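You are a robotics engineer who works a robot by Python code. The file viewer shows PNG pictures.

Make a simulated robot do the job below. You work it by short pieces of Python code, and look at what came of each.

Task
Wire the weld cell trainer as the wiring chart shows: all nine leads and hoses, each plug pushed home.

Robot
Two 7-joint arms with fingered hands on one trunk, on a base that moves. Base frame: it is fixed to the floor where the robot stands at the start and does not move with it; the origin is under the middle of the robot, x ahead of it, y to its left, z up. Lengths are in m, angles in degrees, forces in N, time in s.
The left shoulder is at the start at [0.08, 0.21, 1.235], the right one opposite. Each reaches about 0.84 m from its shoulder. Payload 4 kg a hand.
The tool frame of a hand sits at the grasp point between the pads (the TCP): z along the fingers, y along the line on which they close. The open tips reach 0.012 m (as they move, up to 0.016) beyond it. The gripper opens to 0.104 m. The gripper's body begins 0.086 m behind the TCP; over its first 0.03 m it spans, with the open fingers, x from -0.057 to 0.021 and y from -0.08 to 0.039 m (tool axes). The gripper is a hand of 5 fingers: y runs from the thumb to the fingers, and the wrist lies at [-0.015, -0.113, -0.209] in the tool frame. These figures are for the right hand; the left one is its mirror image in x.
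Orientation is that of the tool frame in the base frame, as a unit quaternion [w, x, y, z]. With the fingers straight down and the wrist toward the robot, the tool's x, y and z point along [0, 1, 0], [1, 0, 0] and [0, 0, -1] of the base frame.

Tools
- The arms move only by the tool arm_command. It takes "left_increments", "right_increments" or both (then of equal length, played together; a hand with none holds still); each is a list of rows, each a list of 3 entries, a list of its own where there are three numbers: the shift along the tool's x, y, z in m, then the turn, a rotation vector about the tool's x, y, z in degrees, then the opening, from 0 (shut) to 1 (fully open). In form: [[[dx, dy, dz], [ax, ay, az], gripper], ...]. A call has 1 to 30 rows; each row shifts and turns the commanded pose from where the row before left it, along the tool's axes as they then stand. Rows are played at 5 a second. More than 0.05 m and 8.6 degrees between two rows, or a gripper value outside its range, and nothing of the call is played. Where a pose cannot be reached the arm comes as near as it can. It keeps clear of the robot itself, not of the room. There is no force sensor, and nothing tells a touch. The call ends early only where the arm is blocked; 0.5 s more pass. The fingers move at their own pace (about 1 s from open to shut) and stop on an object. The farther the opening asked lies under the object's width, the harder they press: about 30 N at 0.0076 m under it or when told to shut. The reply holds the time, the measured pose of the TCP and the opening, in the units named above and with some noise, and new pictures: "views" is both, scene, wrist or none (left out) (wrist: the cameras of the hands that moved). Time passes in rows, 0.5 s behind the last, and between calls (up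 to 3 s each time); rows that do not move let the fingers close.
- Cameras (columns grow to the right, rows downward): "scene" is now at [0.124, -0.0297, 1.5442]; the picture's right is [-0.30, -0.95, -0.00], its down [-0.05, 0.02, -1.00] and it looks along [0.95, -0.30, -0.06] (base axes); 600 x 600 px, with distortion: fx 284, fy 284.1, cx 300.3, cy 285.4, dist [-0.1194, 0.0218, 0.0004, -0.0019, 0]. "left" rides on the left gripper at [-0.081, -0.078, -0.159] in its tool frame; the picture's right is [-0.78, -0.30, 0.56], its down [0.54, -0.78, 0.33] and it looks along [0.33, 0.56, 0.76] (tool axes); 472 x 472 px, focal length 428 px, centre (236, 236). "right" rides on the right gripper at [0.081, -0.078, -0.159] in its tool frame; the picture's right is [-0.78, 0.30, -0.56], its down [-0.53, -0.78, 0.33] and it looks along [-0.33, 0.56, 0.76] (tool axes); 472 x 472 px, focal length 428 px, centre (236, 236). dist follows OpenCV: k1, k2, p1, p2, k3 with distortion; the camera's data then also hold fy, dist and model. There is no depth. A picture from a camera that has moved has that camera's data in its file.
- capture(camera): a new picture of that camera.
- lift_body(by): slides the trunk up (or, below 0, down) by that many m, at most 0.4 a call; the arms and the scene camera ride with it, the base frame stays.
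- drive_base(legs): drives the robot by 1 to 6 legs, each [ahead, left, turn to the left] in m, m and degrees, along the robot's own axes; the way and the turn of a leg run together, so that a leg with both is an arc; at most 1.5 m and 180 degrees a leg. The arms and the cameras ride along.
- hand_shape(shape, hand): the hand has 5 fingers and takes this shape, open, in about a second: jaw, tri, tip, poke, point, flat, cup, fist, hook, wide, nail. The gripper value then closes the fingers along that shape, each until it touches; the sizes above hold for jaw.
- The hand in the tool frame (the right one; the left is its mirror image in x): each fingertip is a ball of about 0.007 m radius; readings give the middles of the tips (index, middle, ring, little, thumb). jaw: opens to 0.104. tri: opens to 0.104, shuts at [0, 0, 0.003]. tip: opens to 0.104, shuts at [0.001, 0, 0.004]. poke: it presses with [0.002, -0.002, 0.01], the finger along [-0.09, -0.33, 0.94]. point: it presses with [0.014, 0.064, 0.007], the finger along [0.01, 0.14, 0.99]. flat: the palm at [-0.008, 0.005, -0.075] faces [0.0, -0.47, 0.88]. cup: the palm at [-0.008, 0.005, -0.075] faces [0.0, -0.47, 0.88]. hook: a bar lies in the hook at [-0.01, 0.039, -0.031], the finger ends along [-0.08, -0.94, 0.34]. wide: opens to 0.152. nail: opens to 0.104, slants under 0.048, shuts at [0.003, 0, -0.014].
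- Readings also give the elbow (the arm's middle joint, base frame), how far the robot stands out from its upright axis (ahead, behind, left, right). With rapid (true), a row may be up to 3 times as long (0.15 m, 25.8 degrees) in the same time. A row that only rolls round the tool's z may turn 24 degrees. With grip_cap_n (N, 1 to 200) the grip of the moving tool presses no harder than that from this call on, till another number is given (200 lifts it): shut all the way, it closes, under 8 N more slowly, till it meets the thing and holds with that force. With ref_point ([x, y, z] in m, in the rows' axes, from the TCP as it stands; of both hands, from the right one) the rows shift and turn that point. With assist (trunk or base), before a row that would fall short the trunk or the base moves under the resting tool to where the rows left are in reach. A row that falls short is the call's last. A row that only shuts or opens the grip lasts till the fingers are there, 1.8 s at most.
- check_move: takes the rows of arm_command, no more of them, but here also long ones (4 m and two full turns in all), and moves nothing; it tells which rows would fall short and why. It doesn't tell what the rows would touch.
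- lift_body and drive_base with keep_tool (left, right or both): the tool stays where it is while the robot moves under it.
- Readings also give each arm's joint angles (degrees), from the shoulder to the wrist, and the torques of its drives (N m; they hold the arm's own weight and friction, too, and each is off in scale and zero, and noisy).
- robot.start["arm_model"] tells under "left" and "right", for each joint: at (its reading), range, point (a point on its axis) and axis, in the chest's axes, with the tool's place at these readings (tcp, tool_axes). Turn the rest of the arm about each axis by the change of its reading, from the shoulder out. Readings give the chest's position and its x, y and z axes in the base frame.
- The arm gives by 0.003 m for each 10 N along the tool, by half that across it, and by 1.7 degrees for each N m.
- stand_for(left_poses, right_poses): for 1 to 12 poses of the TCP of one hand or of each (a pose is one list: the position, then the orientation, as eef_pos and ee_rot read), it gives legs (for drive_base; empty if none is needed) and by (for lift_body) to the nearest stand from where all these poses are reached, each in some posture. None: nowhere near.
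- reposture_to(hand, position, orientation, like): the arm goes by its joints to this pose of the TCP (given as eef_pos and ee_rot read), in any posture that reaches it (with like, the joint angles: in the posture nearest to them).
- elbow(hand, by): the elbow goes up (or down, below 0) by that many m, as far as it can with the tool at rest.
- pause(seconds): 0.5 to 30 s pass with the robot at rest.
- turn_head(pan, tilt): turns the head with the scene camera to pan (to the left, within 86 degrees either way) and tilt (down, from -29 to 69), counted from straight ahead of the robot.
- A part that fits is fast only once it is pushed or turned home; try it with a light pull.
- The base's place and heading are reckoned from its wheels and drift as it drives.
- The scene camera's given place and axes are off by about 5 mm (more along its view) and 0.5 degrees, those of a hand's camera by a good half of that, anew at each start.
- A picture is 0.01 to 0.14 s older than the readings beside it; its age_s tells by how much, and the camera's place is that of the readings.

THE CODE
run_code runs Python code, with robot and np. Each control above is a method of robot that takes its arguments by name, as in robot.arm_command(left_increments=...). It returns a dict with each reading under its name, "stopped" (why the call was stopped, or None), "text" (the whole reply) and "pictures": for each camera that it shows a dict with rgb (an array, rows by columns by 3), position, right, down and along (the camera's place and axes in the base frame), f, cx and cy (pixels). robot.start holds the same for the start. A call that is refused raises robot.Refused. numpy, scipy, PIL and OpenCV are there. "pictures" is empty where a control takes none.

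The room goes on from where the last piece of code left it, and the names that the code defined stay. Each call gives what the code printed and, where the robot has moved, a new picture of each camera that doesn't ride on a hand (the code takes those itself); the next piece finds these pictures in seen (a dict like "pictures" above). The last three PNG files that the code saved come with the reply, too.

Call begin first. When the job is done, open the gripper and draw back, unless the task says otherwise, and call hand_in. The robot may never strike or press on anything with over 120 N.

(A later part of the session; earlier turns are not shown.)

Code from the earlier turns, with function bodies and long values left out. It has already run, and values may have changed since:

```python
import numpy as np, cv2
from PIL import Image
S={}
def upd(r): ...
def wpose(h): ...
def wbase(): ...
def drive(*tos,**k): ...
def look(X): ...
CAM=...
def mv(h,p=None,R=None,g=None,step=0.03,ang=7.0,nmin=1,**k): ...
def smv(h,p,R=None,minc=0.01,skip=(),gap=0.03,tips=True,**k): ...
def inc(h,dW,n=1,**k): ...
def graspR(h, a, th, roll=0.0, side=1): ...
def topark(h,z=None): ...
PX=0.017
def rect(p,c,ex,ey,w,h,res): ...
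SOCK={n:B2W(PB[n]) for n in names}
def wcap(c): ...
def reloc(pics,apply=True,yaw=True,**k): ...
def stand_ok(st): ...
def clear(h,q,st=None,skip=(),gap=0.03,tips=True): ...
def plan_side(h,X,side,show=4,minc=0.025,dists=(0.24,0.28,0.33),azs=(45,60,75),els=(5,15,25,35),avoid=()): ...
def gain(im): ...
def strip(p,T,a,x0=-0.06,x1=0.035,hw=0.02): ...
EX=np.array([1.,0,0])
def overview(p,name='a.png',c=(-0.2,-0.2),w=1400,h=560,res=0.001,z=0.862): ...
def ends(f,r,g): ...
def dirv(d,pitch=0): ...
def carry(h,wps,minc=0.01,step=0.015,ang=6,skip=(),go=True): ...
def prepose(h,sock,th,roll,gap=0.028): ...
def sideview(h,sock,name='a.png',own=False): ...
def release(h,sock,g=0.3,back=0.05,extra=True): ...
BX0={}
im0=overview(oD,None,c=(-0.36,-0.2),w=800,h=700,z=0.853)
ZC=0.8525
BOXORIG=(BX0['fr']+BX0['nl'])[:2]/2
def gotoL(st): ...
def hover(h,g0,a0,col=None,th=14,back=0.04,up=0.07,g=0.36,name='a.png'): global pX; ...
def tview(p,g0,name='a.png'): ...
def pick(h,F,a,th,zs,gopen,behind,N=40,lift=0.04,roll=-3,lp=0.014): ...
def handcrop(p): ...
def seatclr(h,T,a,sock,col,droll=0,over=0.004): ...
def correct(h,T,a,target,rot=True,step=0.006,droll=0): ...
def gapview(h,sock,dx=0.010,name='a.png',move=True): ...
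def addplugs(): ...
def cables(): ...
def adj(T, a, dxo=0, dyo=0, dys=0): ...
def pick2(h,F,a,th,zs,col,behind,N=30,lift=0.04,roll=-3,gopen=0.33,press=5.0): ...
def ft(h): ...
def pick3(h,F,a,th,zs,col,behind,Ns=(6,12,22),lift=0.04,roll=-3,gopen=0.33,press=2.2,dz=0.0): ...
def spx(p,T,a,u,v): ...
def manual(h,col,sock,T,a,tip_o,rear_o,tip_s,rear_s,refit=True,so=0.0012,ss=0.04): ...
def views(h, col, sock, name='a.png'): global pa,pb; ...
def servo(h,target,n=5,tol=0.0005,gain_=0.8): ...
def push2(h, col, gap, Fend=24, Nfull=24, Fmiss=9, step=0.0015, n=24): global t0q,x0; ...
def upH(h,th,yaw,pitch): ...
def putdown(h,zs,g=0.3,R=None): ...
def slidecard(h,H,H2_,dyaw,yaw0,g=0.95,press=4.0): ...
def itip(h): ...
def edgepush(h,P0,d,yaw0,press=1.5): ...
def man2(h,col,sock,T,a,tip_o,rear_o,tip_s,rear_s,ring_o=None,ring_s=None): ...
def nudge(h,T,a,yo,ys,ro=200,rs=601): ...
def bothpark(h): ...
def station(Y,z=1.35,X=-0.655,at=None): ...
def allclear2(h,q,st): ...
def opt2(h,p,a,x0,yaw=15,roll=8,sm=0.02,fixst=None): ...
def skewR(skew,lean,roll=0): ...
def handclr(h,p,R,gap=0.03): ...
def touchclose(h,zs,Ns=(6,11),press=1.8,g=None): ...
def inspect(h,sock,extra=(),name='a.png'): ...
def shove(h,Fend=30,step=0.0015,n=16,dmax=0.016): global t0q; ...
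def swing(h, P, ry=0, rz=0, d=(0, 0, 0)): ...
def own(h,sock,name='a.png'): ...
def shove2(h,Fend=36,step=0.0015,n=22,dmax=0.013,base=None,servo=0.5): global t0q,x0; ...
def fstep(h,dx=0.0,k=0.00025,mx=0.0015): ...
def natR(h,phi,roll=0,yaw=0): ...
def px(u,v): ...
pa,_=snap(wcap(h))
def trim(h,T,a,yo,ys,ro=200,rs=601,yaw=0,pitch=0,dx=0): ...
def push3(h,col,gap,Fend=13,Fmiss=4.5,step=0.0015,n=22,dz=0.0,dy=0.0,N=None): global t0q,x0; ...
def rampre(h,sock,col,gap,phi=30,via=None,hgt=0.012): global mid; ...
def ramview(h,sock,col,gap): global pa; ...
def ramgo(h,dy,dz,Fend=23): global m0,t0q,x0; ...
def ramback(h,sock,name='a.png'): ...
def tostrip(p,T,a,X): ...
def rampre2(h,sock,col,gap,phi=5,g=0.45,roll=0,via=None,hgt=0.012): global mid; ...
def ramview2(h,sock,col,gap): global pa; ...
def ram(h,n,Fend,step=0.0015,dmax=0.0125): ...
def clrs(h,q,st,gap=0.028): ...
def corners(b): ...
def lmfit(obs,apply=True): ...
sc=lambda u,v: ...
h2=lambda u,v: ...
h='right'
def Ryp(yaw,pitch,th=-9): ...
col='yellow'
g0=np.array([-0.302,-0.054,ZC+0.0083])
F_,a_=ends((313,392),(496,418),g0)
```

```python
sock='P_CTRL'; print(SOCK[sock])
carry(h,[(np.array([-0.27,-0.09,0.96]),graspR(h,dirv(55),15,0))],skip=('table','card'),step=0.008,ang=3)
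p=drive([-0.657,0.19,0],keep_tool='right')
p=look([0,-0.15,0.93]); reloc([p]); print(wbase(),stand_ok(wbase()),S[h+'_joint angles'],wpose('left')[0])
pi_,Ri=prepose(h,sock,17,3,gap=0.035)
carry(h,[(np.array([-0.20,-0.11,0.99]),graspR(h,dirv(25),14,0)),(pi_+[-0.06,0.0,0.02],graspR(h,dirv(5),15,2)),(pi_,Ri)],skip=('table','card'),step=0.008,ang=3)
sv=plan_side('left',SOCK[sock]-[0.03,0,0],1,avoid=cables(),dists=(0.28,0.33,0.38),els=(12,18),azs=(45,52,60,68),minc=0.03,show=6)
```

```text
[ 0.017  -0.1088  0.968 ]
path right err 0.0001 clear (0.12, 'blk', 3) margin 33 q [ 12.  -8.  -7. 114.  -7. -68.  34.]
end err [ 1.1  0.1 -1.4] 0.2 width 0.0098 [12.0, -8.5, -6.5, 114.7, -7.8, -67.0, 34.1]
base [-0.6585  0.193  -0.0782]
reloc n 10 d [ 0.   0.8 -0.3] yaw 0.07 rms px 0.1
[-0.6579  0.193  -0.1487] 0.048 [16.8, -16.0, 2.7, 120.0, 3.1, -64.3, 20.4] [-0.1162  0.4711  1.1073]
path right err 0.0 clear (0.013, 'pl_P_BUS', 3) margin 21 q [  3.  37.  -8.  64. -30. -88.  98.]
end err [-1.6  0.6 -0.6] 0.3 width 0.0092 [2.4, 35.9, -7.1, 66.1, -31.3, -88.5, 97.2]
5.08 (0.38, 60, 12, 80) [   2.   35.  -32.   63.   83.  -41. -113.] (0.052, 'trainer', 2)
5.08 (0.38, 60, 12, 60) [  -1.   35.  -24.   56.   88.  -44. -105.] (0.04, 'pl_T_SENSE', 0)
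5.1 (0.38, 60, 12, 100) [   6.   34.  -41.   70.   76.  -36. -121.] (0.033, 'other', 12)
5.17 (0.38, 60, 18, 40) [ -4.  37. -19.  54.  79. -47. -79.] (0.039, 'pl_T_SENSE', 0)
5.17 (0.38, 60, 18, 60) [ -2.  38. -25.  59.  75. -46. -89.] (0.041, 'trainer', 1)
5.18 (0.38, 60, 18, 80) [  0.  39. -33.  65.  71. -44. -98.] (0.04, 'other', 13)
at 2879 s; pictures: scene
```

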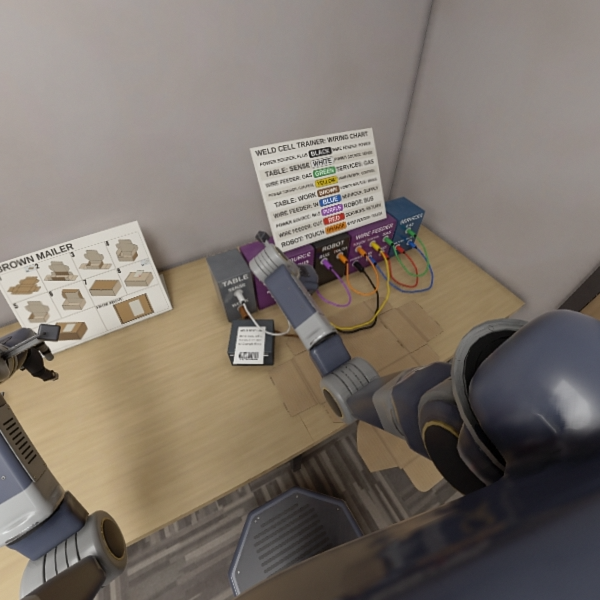

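```python
mv('left',sv[0][4],sv[0][5],g=0.3,step=0.025,ang=6); print(clear('left',S['left_joint angles']))
T,a=views(h,col,sock)
```

```text
(0.055, 'trainer', 2)
snap right ['P_CTRL'] 1 [ 2.9 -0.8  0.4] [ 0.02 -0.02  0.01] res px 0.02
snap left ['P_SENSE'] 0 [0.6 0.3 1. ] [-0.02 -0.04  0.01] res px 0.04
pred tip-socket [-36.4  -0.9  -1.5]
at 2884 s; pictures: scene, a.png
```

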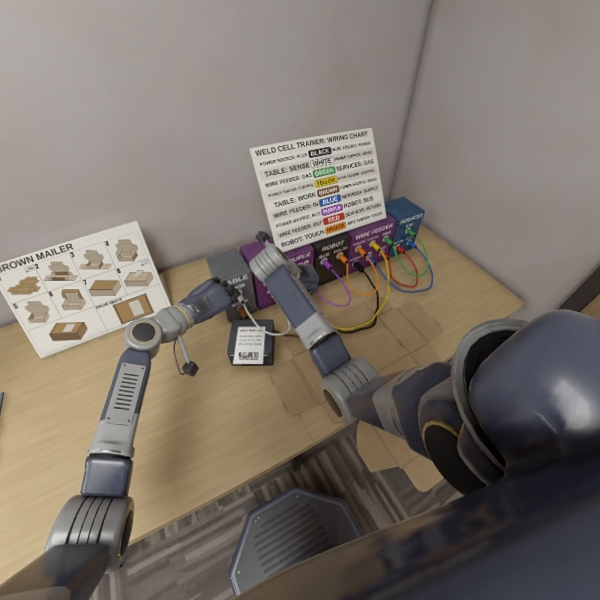

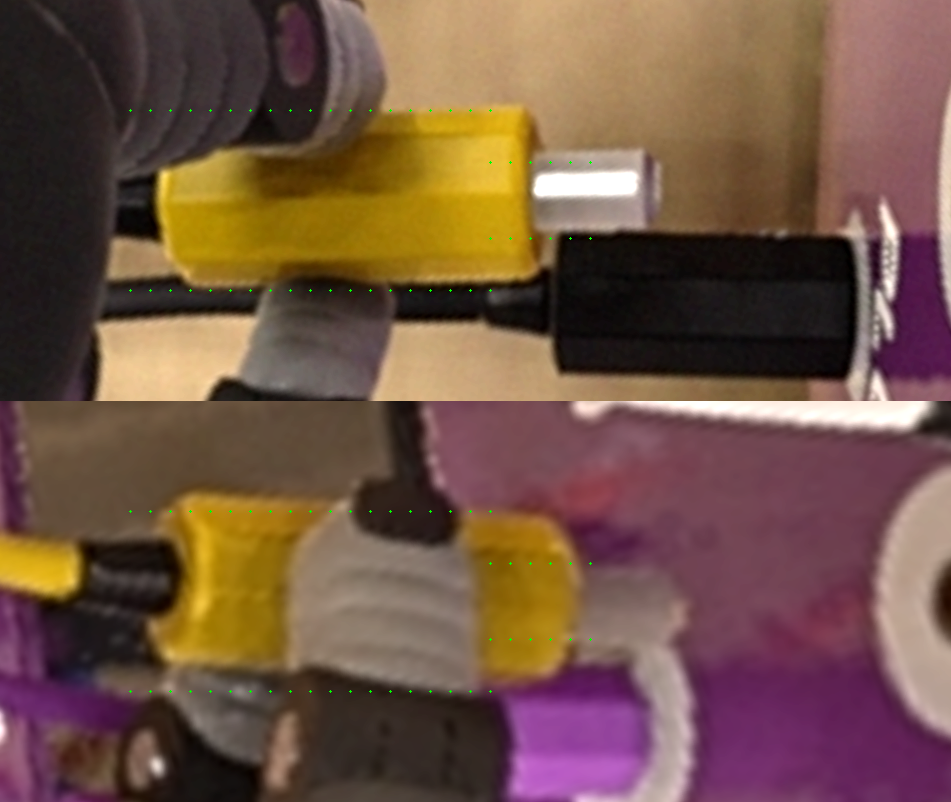

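```python
T,a=man2(h,col,sock,T,a,(655,189),(165,203),(668,607),(180,577))
seatclr(h,T,a,sock,col)
correct(h,T,a,SOCK[sock]-[0.013,0,0])
T,a=views(h,col,sock)
```

```text
len 0.0486 res px 0.3 2.7 tip-socket [-30.8   1.6   1.1] yaw,pitch [2.3 3.6]
droll 0 err 0.0 [  1.  50.  -6.  44. -31. -86. 101.] {'chart': (0.046, 6), 'trainer': (0.01, 3), 'table': (0.128, 4)} (0.01, 'pl_P_BUS', 4)
snap right NONE
snap left ['P_SENSE'] 0 [0.5 0.2 0.8] [-0.02 -0.03  0.01] res px 0.03
pred tip-socket [-12.8   1.7   0.7]
at 2884 s; pictures: scene, a.png
```

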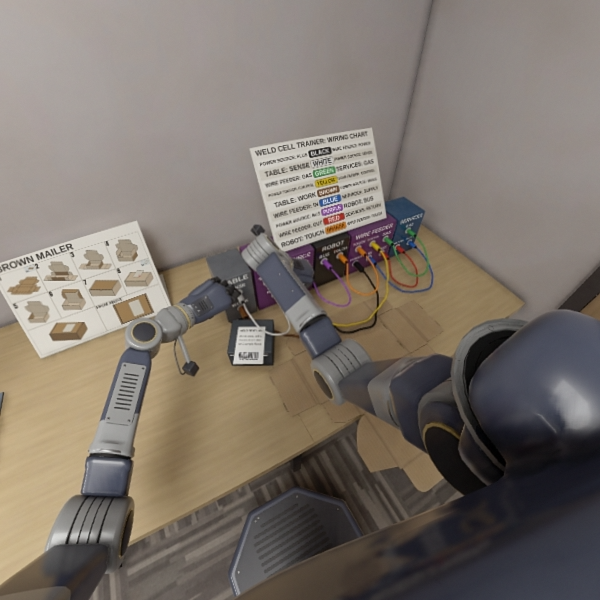

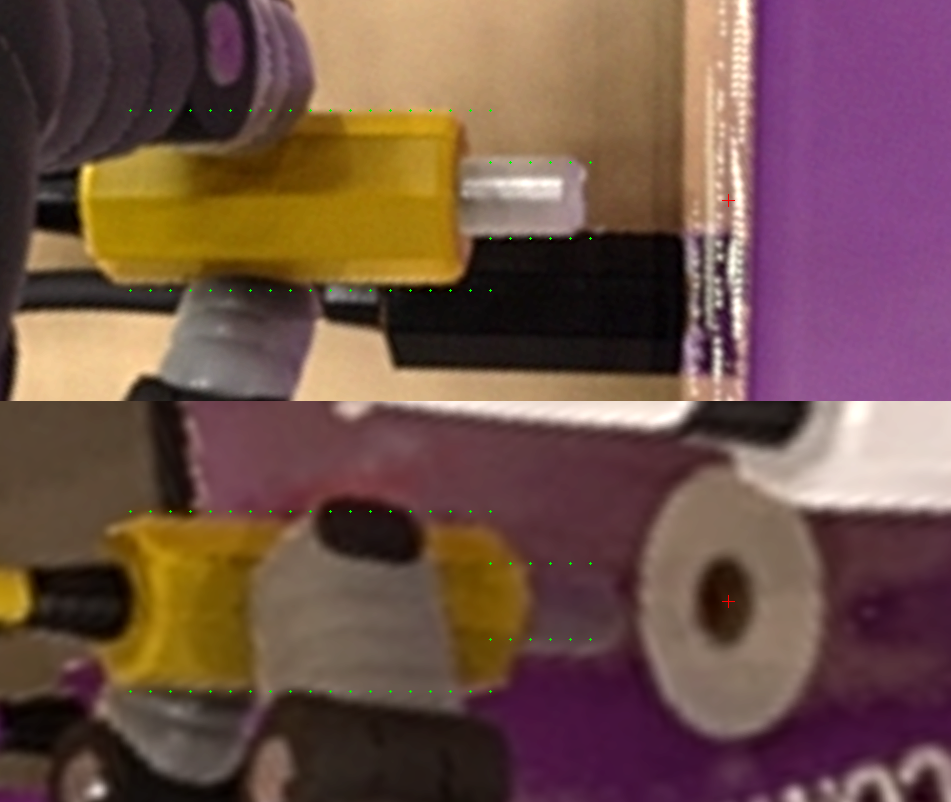

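```python
c,r,t=tostrip(pa,T,a,np.array([PX-0.015,-0.1489,0.8998])); ro=200+(301-r)/t; print(c,r,t,ro)
trim(h,T,a,197,617,ro=ro,rs=601,yaw=0.3,pitch=1.5)
inc(h,[0.0085,0,0],3)
T,a=views(h,col,sock)
c,r,t=tostrip(pa,T,a,np.array([PX-0.015,-0.1489,0.8998])); print(c,r,t)
```

```text
597.5 304.9 0.71 194.50704225352115
off [0.   0.36 1.74]
snap right NONE
snap left NONE
pred tip-socket [-3.   0.2 -0.7]
542.0 309.3 0.71
at 2886 s; pictures: scene, a.png
```

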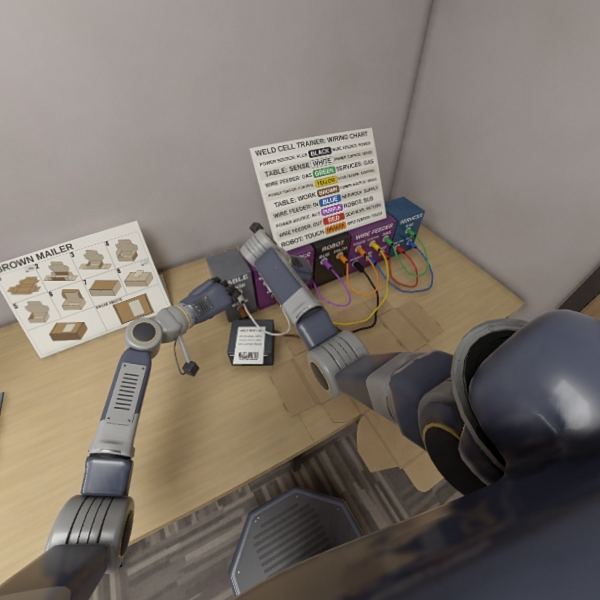

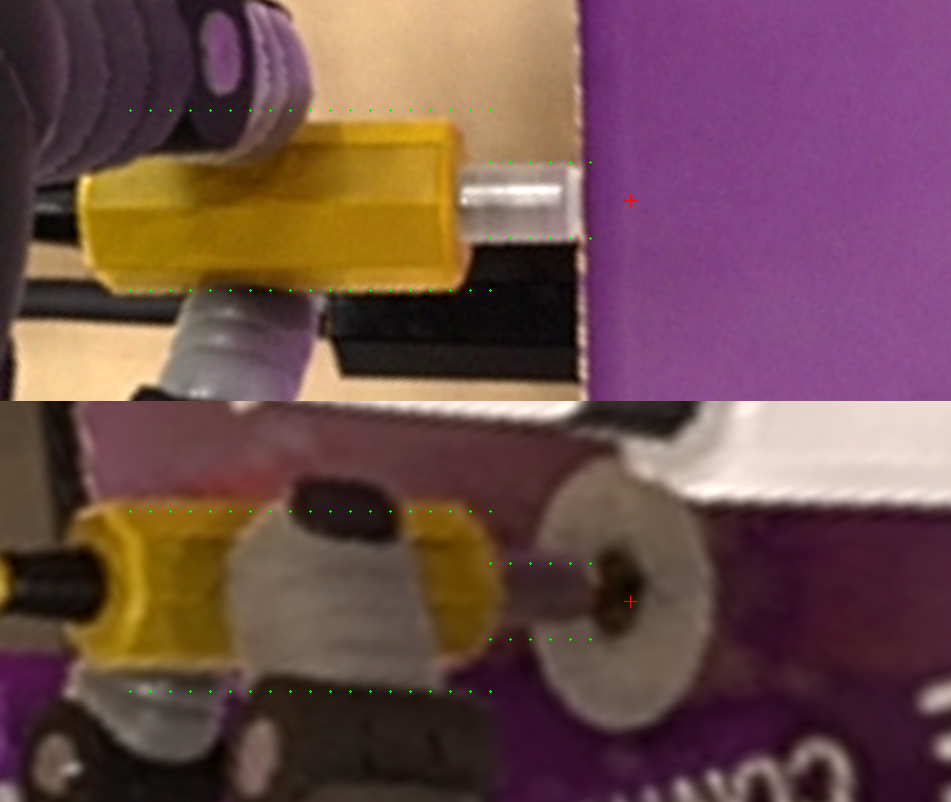

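```python
ok=push3(h,col,0.0037,Fend=16,N=20,dz=0.0005,dy=0.0001)
sideview(h,sock,'b.png')
```

```text
-2:-3.0|0,-0,-1  -1:-1.7|0,-0,-1  1:-0.7|-0,0,-0  2:0.4|1,-0,-0  4:3.0|2,0,-0  5:4.1|3,0,-0  7:4.8|4,0,-0  8:5.0|5,0,-0  10:7.8|7,1,-1  GRIP  11:8.8|6,-0,-0  13:8.3|8,0,-0  14:9.1|11,-1,-1  16:10.3|12,-0,-1  17:12.2|10,-1,-1  19:12.5|11,-1,-1  20:13.8|13,-1,-1  22:14.4|16,-1,-2  23:15.4|14,-1,-2  25:18.6|15,-1,-2
[[0.7, 11.2, 3.8], [-8.3, -1.6, -58.3], [-5.4, -13.4, 2.7]]
snap left NONE
at 2897 s; pictures: scene, b.png
```

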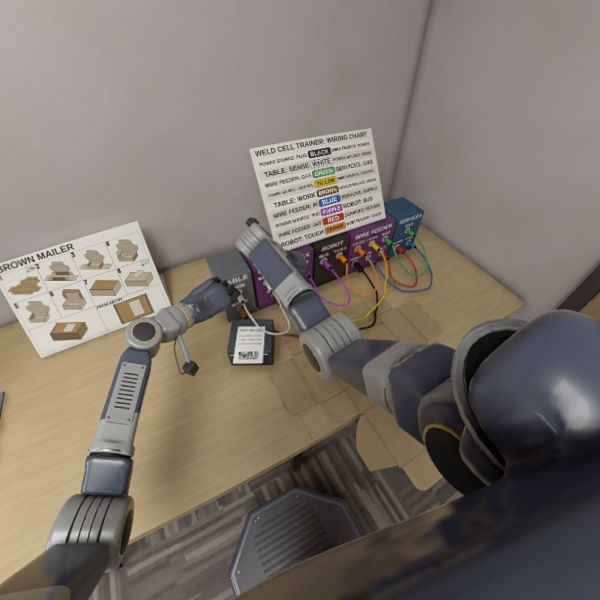

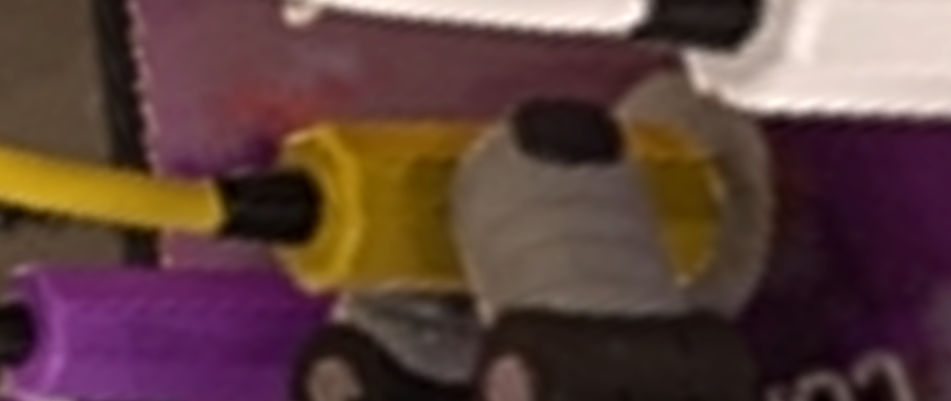

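```python
release(h,sock,g=0.26,back=0.02)
```

```text
d [17.5  0.2  1.5] F [10.4 -0.6 -1.2] plug dir [-0.1 -1.8] thumb [-0.0043, -0.0127, 0.0027]
  d [16.4 -0.1  1.3] F [ 5.3  0.4 -1. ] plug dir [-0.2 -1.7] thumb [-0.0027, -0.0128, 0.0027]
  d [15.3  1.1  0.4] F [ 3.8 -0.5  0.1] plug dir [-0.  -1.5] thumb [-0.0017, -0.0132, 0.0032]
  d [15.   1.1  0.4] F [ 2.  -0.1  0.6] plug dir [-0.  -1.5] thumb [-0.0017, -0.0132, 0.0032]
snap right NONE
at 2903 s; pictures: scene, a.png
```

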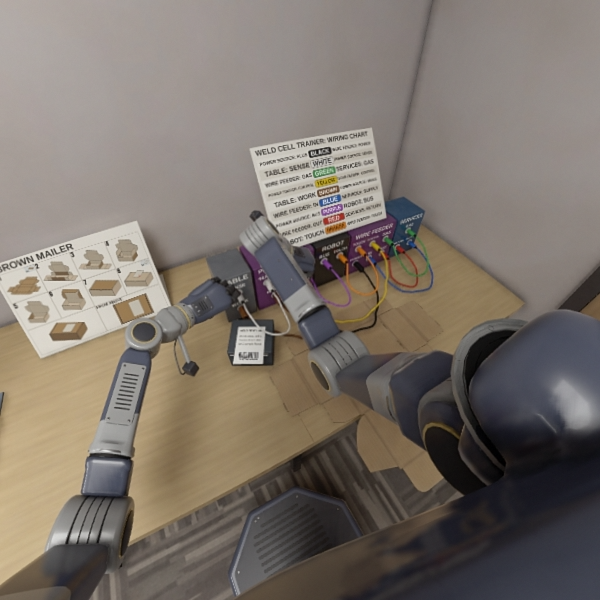

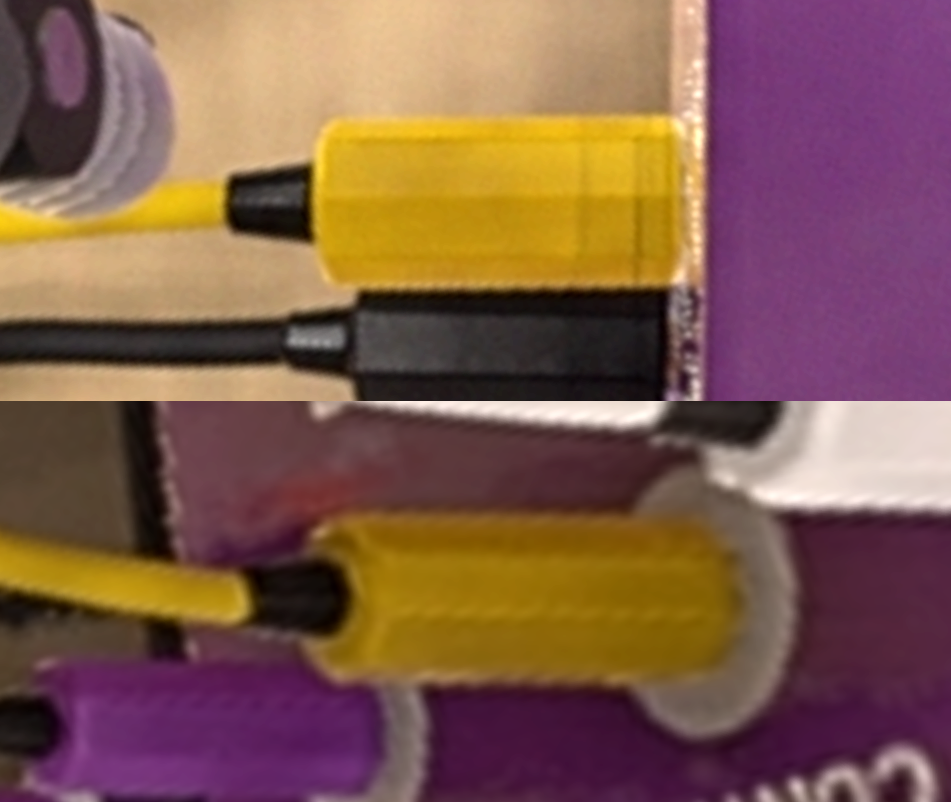

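```python
addplugs()
inc('left',[-0.04,0.03,0.08],3); topark('left')
print(sorted(SOCK.items(),key=lambda kv:-kv[1][1]))
```

```text
path left err 0.0 clear (0.077, 'other', 4) margin 23 q [ 20.  31. -12. 105.   4. -92.   5.]
[('T_WORK', array([0.017 , 0.047 , 0.8998])), ('T_SENSE', array([0.017, 0.047, 0.968])), ('P_SENSE', array([ 0.017 , -0.0465,  0.968 ])), ('P_MINUS', array([ 0.017 , -0.0686,  0.8998])), ('P_CTRL', array([ 0.017 , -0.1088,  0.968 ])), ('P_PLUS', array([ 0.017 , -0.1489,  0.8998])), ('P_BUS', array([ 0.017 , -0.1711,  0.968 ])), ('R_BUS', array([ 0.017 , -0.2486,  0.968 ])), ('R_TOUCH', array([ 0.017 , -0.3108,  0.968 ])), ('F_TOUCH', array([ 0.017, -0.388,  0.968])), ('F_POWER', array([ 0.017 , -0.388 ,  0.8998])), ('F_CTRL', array([ 0.017 , -0.4502,  0.968 ])), ('F_IN', array([ 0.017 , -0.4502,  0.8998])), ('F_OUT', array([ 0.017 , -0.5123,  0.8998])), ('F_GAS', array([ 0.017 , -0.5123,  0.968 ])), ('S_RETURN', array([ 0.017 , -0.5924,  0.8998])), ('S_GAS', array([ 0.017 , -0.6254,  0.968 ])), ('S_SUPPLY', array([ 0.017 , -0.6583,  0.8998]))]
at 2908 s; pictures: scene
```

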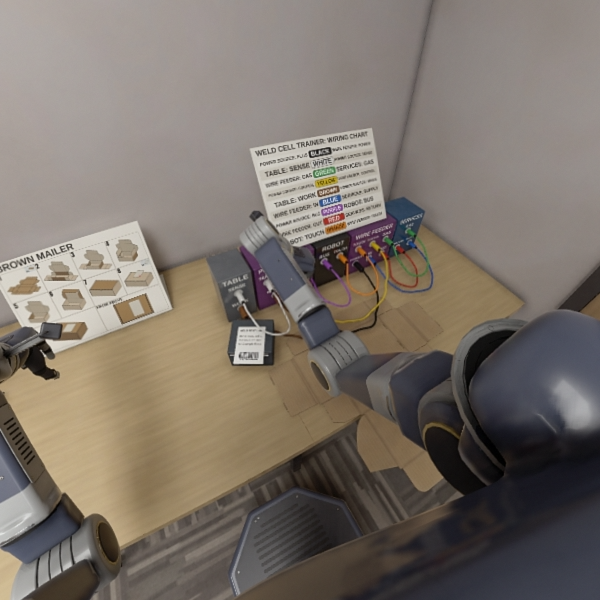

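```python
Rs=graspR(h,EX,14,8)
camoff=Rs@CAM[h][0]; print(camoff)
xs=PX-0.014-camoff[0]; print(xs)
INS={}
def shot(Y,z=1.03):
    smv(h,[xs,Y,z],Rs,minc=0.012,step=0.02,gap=0.04,g=0.3); upd(robot.pause(seconds=0.5)); p=wcap(h); INS[round(Y,3)]=p; return p
inc(h,[-0.015,0,0.03],3)
for Y in(-0.1,-0.02,0.05,-0.17,-0.25): shot(Y)
ims=[gain(INS[Y]['rgb']) for Y in(0.05,-0.02,-0.1,-0.17,-0.25)]
Image.fromarray(np.vstack([np.hstack(ims[:3]),np.hstack(ims[3:]+[ims[0]*0])])).save('a.png')
```

```text
[0.0376 0.0516 0.1845]
-0.03463261836291233
path right err 0.0 clear (0.035, 'trainer', 0) margin 16 q [  3.  46.  -5.  64. -26. -97.  91.]
path right err 0.0 clear (0.035, 'trainer', 0) margin 14 q [  -6.   47.   -7.   61.  -27. -101.  100.]
path right err 0.0 clear (0.035, 'trainer', 0) margin 12 q [ -14.   50.   -7.   56.  -27. -103.  108.]
path right err 0.0 clear (0.034, 'trainer', 0) margin 13 q [ 10.  47.  -3.  62. -25. -92.  84.]
path right err 0.0 clear (0.034, 'pl_R_BUS', 1) margin 25 q [ 18.  50.  -1.  56. -23. -85.  76.]
at 2920 s; pictures: scene, a.png
```

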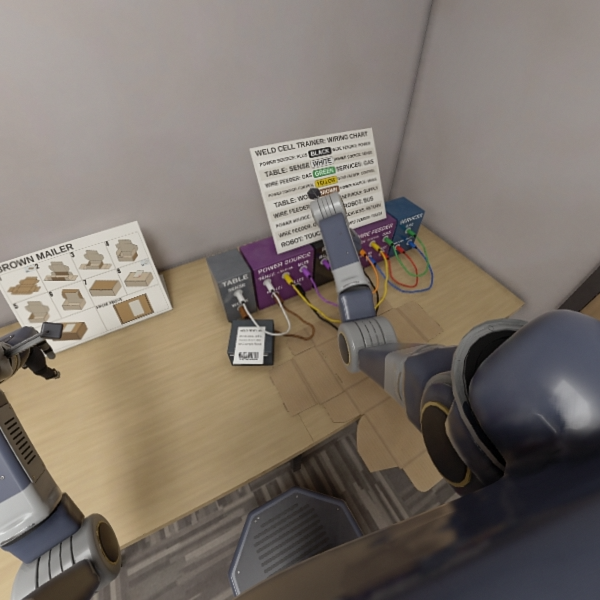

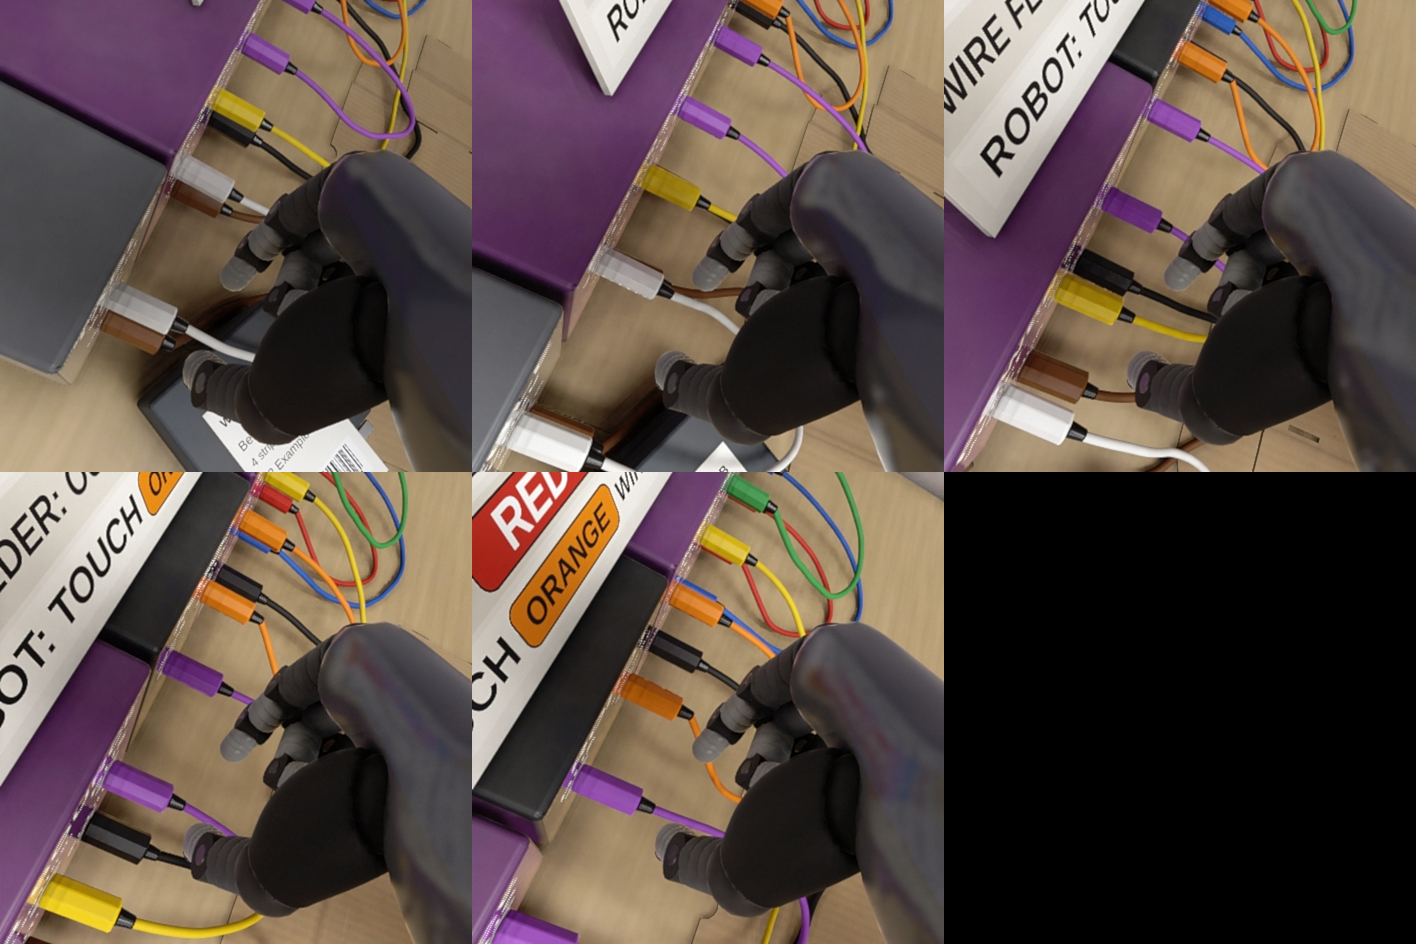

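```python
inc(h,[-0.05,0,0.04],3)
drive([-0.70,0.19,0],[-0.70,-0.20,0],[-0.657,-0.20,0])
p=look([0,-0.15,0.93]); reloc([p]); print(wbase(),stand_ok(wbase()),wpose(h)[0],wpose('left')[0])
for Y in(-0.62,-0.55,-0.48,-0.41,-0.34): shot(Y)
ims=[gain(INS[Y]['rgb']) for Y in(-0.34,-0.41,-0.48,-0.55,-0.62)]
Image.fromarray(np.vstack([np.hstack(ims[:3]),np.hstack(ims[3:]+[ims[0]*0])])).save('a.png')
def tile(s,Y):
    im=gain(strip(INS[Y],SOCK[s],EX,-0.055,0.012,0.014)[0]); im=cv2.resize(im,None,fx=0.7,fy=0.7,interpolation=cv2.INTER_AREA).copy()
    cv2.putText(im,s,(4,16),cv2.FONT_HERSHEY_PLAIN,1.2,(0,255,0),2); return im
L=[('T_SENSE',0.05),('T_WORK',0.05),('P_SENSE',-0.02),('P_MINUS',-0.1),('P_CTRL',-0.1),('P_PLUS',-0.17),('P_BUS',-0.17),('R_BUS',-0.25),('R_TOUCH',-0.25)]
tl=[tile(*x) for x in L]
Image.fromarray(np.vstack([np.hstack(tl[i:i+3]) for i in(0,3,6)])).save('b.png')
```

```text
base [-0.6569 -0.1979  0.3513]
reloc n 11 d [2.2 3.2 0. ] yaw 0.13 rms px 0.07
[-0.6589 -0.1996  0.2205] 0.059 [-0.0862 -0.6458  1.0713] [-0.1154  0.0715  1.1063]
path right err 0.0 clear (0.035, 'trainer', 0) margin 21 q [ 15.  49.  -1.  58. -24. -87.  79.]
path right err 0.0 clear (0.034, 'pl_S_GAS', 1) margin 22 q [  8.  47.  -3.  62. -26. -93.  85.]
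path right err 0.0 clear (0.034, 'trainer', 0) margin 18 q [  0.  46.  -4.  63. -27. -97.  92.]
path right err 0.0 clear (0.034, 'trainer', 0) margin 15 q [  -8.   48.   -5.   60.  -28. -100.  100.]
path right err 0.0 clear (0.034, 'pl_F_TOUCH', 1) margin 13 q [ -16.   51.   -5.   55.  -28. -102.  108.]
at 2937 s; pictures: scene, a.png, b.png
```

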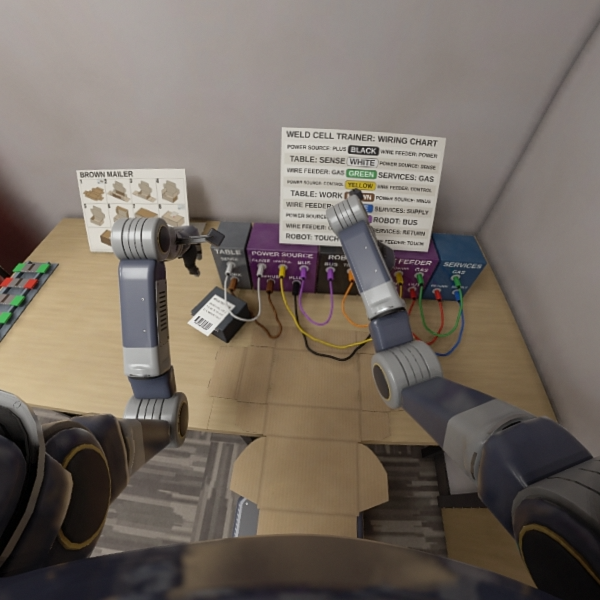

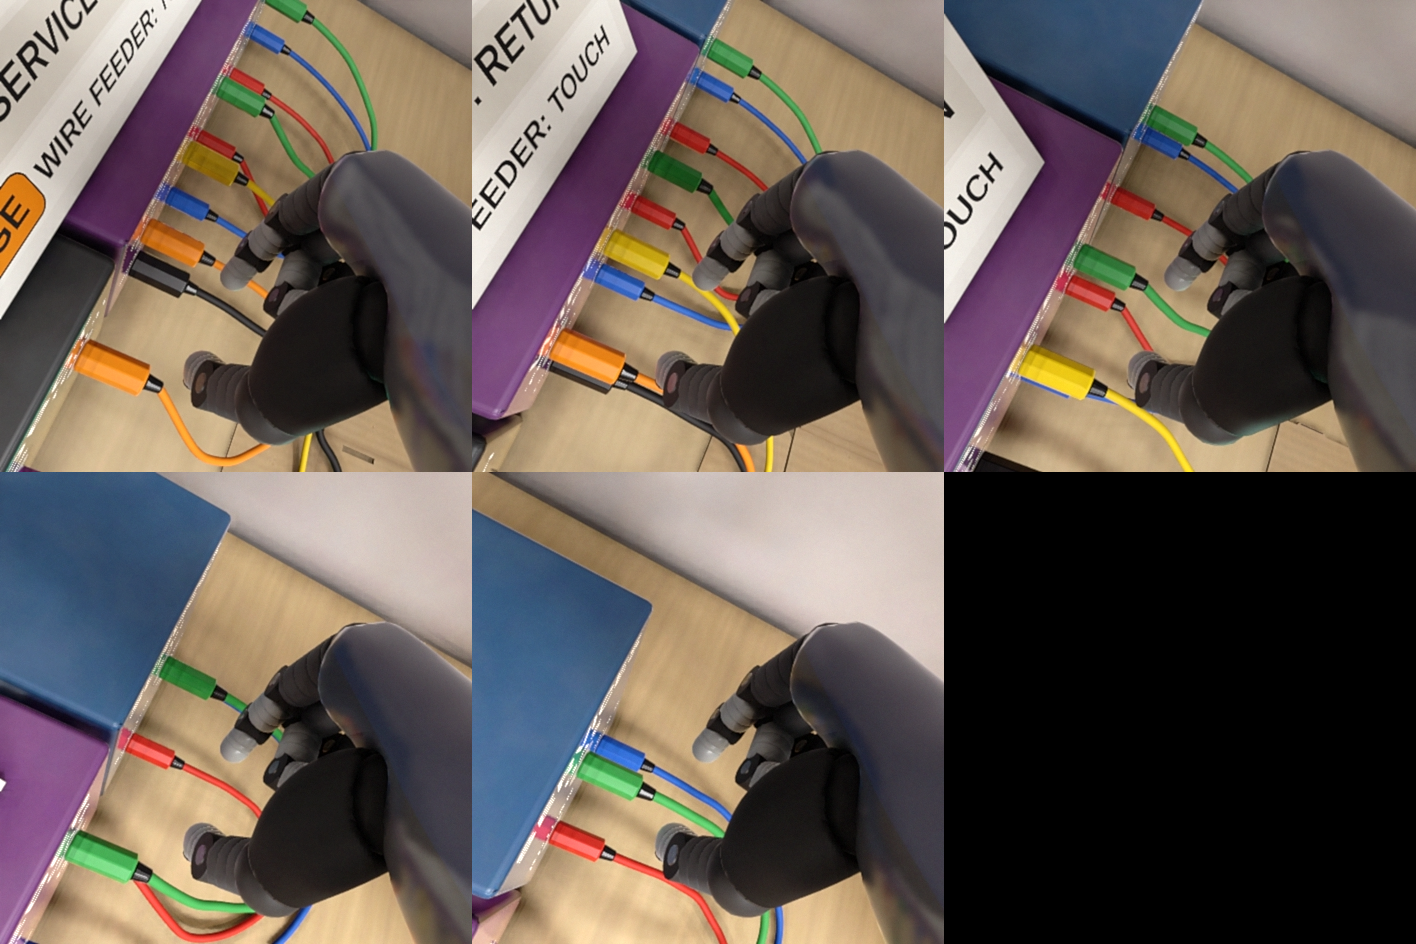

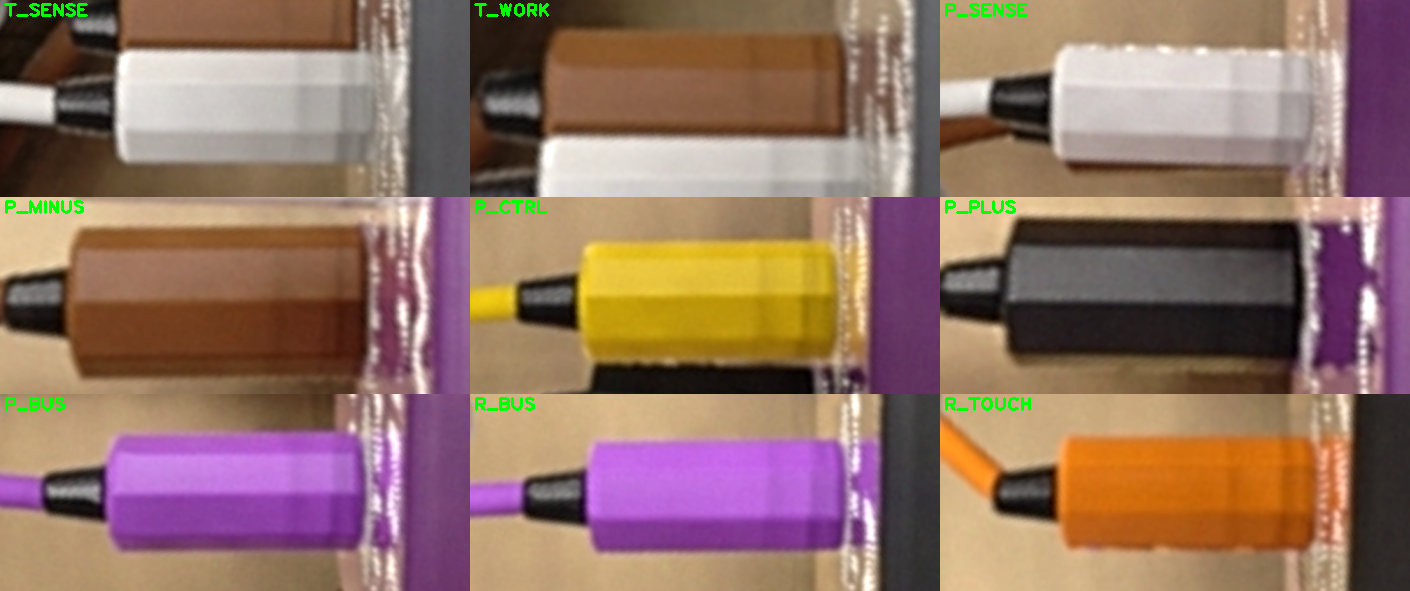

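```python
L=[('F_TOUCH',-0.34),('F_POWER',-0.34),('F_CTRL',-0.41),('F_IN',-0.41),('F_GAS',-0.48),('F_OUT',-0.48),('S_RETURN',-0.55),('S_GAS',-0.55),('S_SUPPLY',-0.62)]
tl=[tile(*x) for x in L]
Image.fromarray(np.vstack([np.hstack(tl[i:i+3]) for i in(0,3,6)])).save('b.png')
inc(h,[-0.06,0,0.05],3); topark(h)
drive([-0.76,-0.20,0])
p=look([-0.2,-0.2,0.88]); reloc([p]); print(wbase(),wpose(h)[0],wpose('left')[0])
im1=overview(p,None,c=(-0.36,-0.2),w=800,h=700,z=0.853)
print(im0.shape,im1.shape)
Image.fromarray(np.hstack([im0,im1])).save('a.png')
```

```text
path right err 0.0 clear (0.101, 'pl_F_TOUCH', 0) margin 2 q [ 12.  30.  -3. 105.   1. -92.   1.]
base [-0.7591 -0.2042 -0.2795]
reloc n 10 d [ 1.7  0.7 -0. ] yaw -0.03 rms px 0.08
[-0.7607 -0.2054 -0.2465] [-0.223  -0.4804  1.1113] [-0.2178  0.0696  1.1075]
(700, 800, 3) (700, 800, 3)
at 2944 s; pictures: scene, b.png, a.png
```

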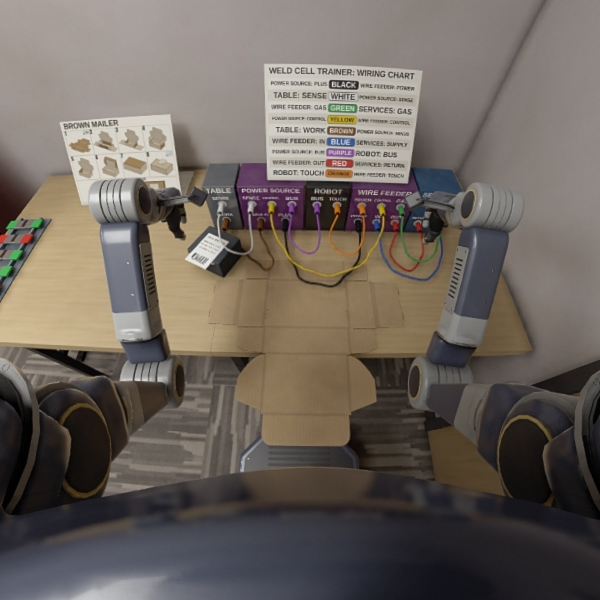

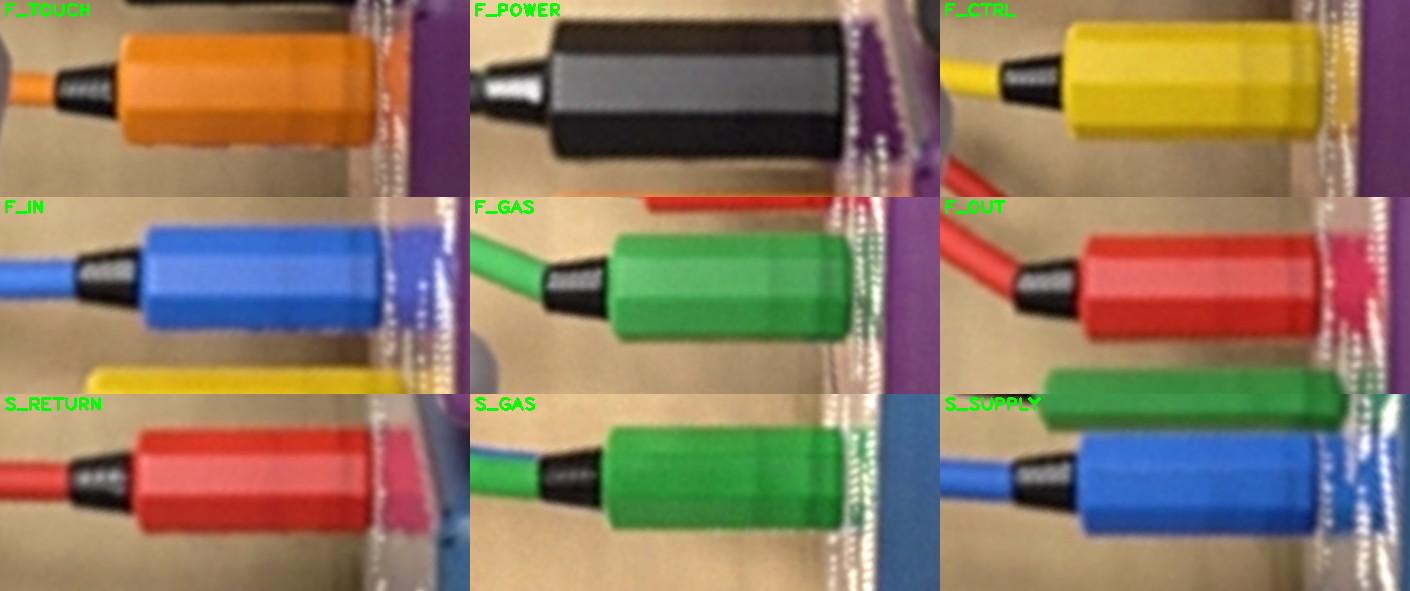

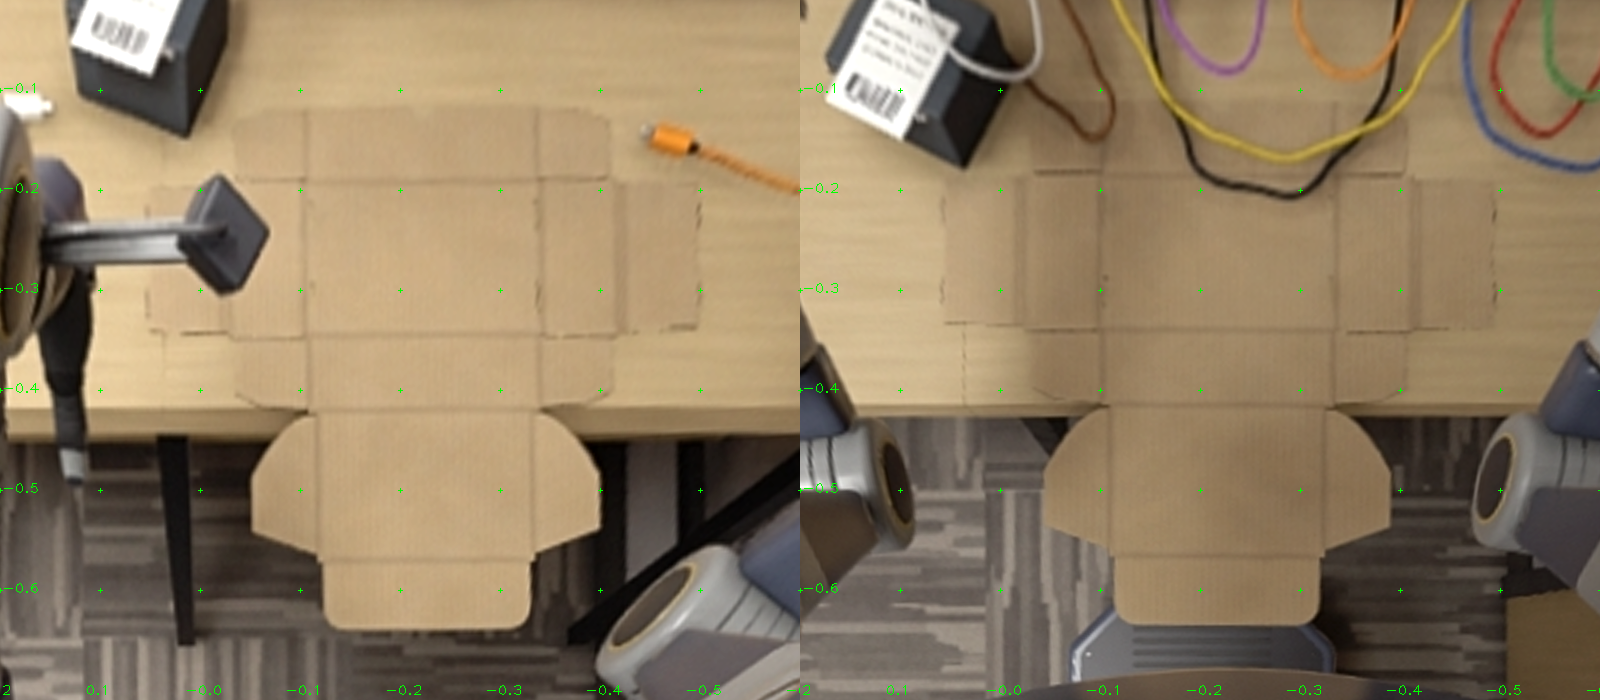

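```python
print(BOXORIG,BX0)
im=gain(rect(p,[-0.11,0.06,0.9248],[0,-1,0],[-1,0,0],700,700,0.0004)).copy()
Image.fromarray(im).save('b.png')
p2=look([0.05,-0.3,1.05])
im=gain(rect(p2,[PX,-0.30,1.08],[0,-1,0],[0,0,-1],1600,940,0.00055))
Image.fromarray(im).save('a.png')
```

```text
[-0.0768  0.0467] {'fl': array([-0.0072,  0.0822,  0.9217]), 'fr': array([-0.0493, -0.0267,  0.924 ]), 'nl': array([-0.1043,  0.1201,  0.9203]), 'lab_fl': array([-0.0372,  0.0724,  0.9249]), 'lab_nl': array([-0.1441,  0.1145,  0.9247]), 'lab_nr': array([-0.1718,  0.0434,  0.9243])}
at 2945 s; pictures: scene, b.png, a.png
```

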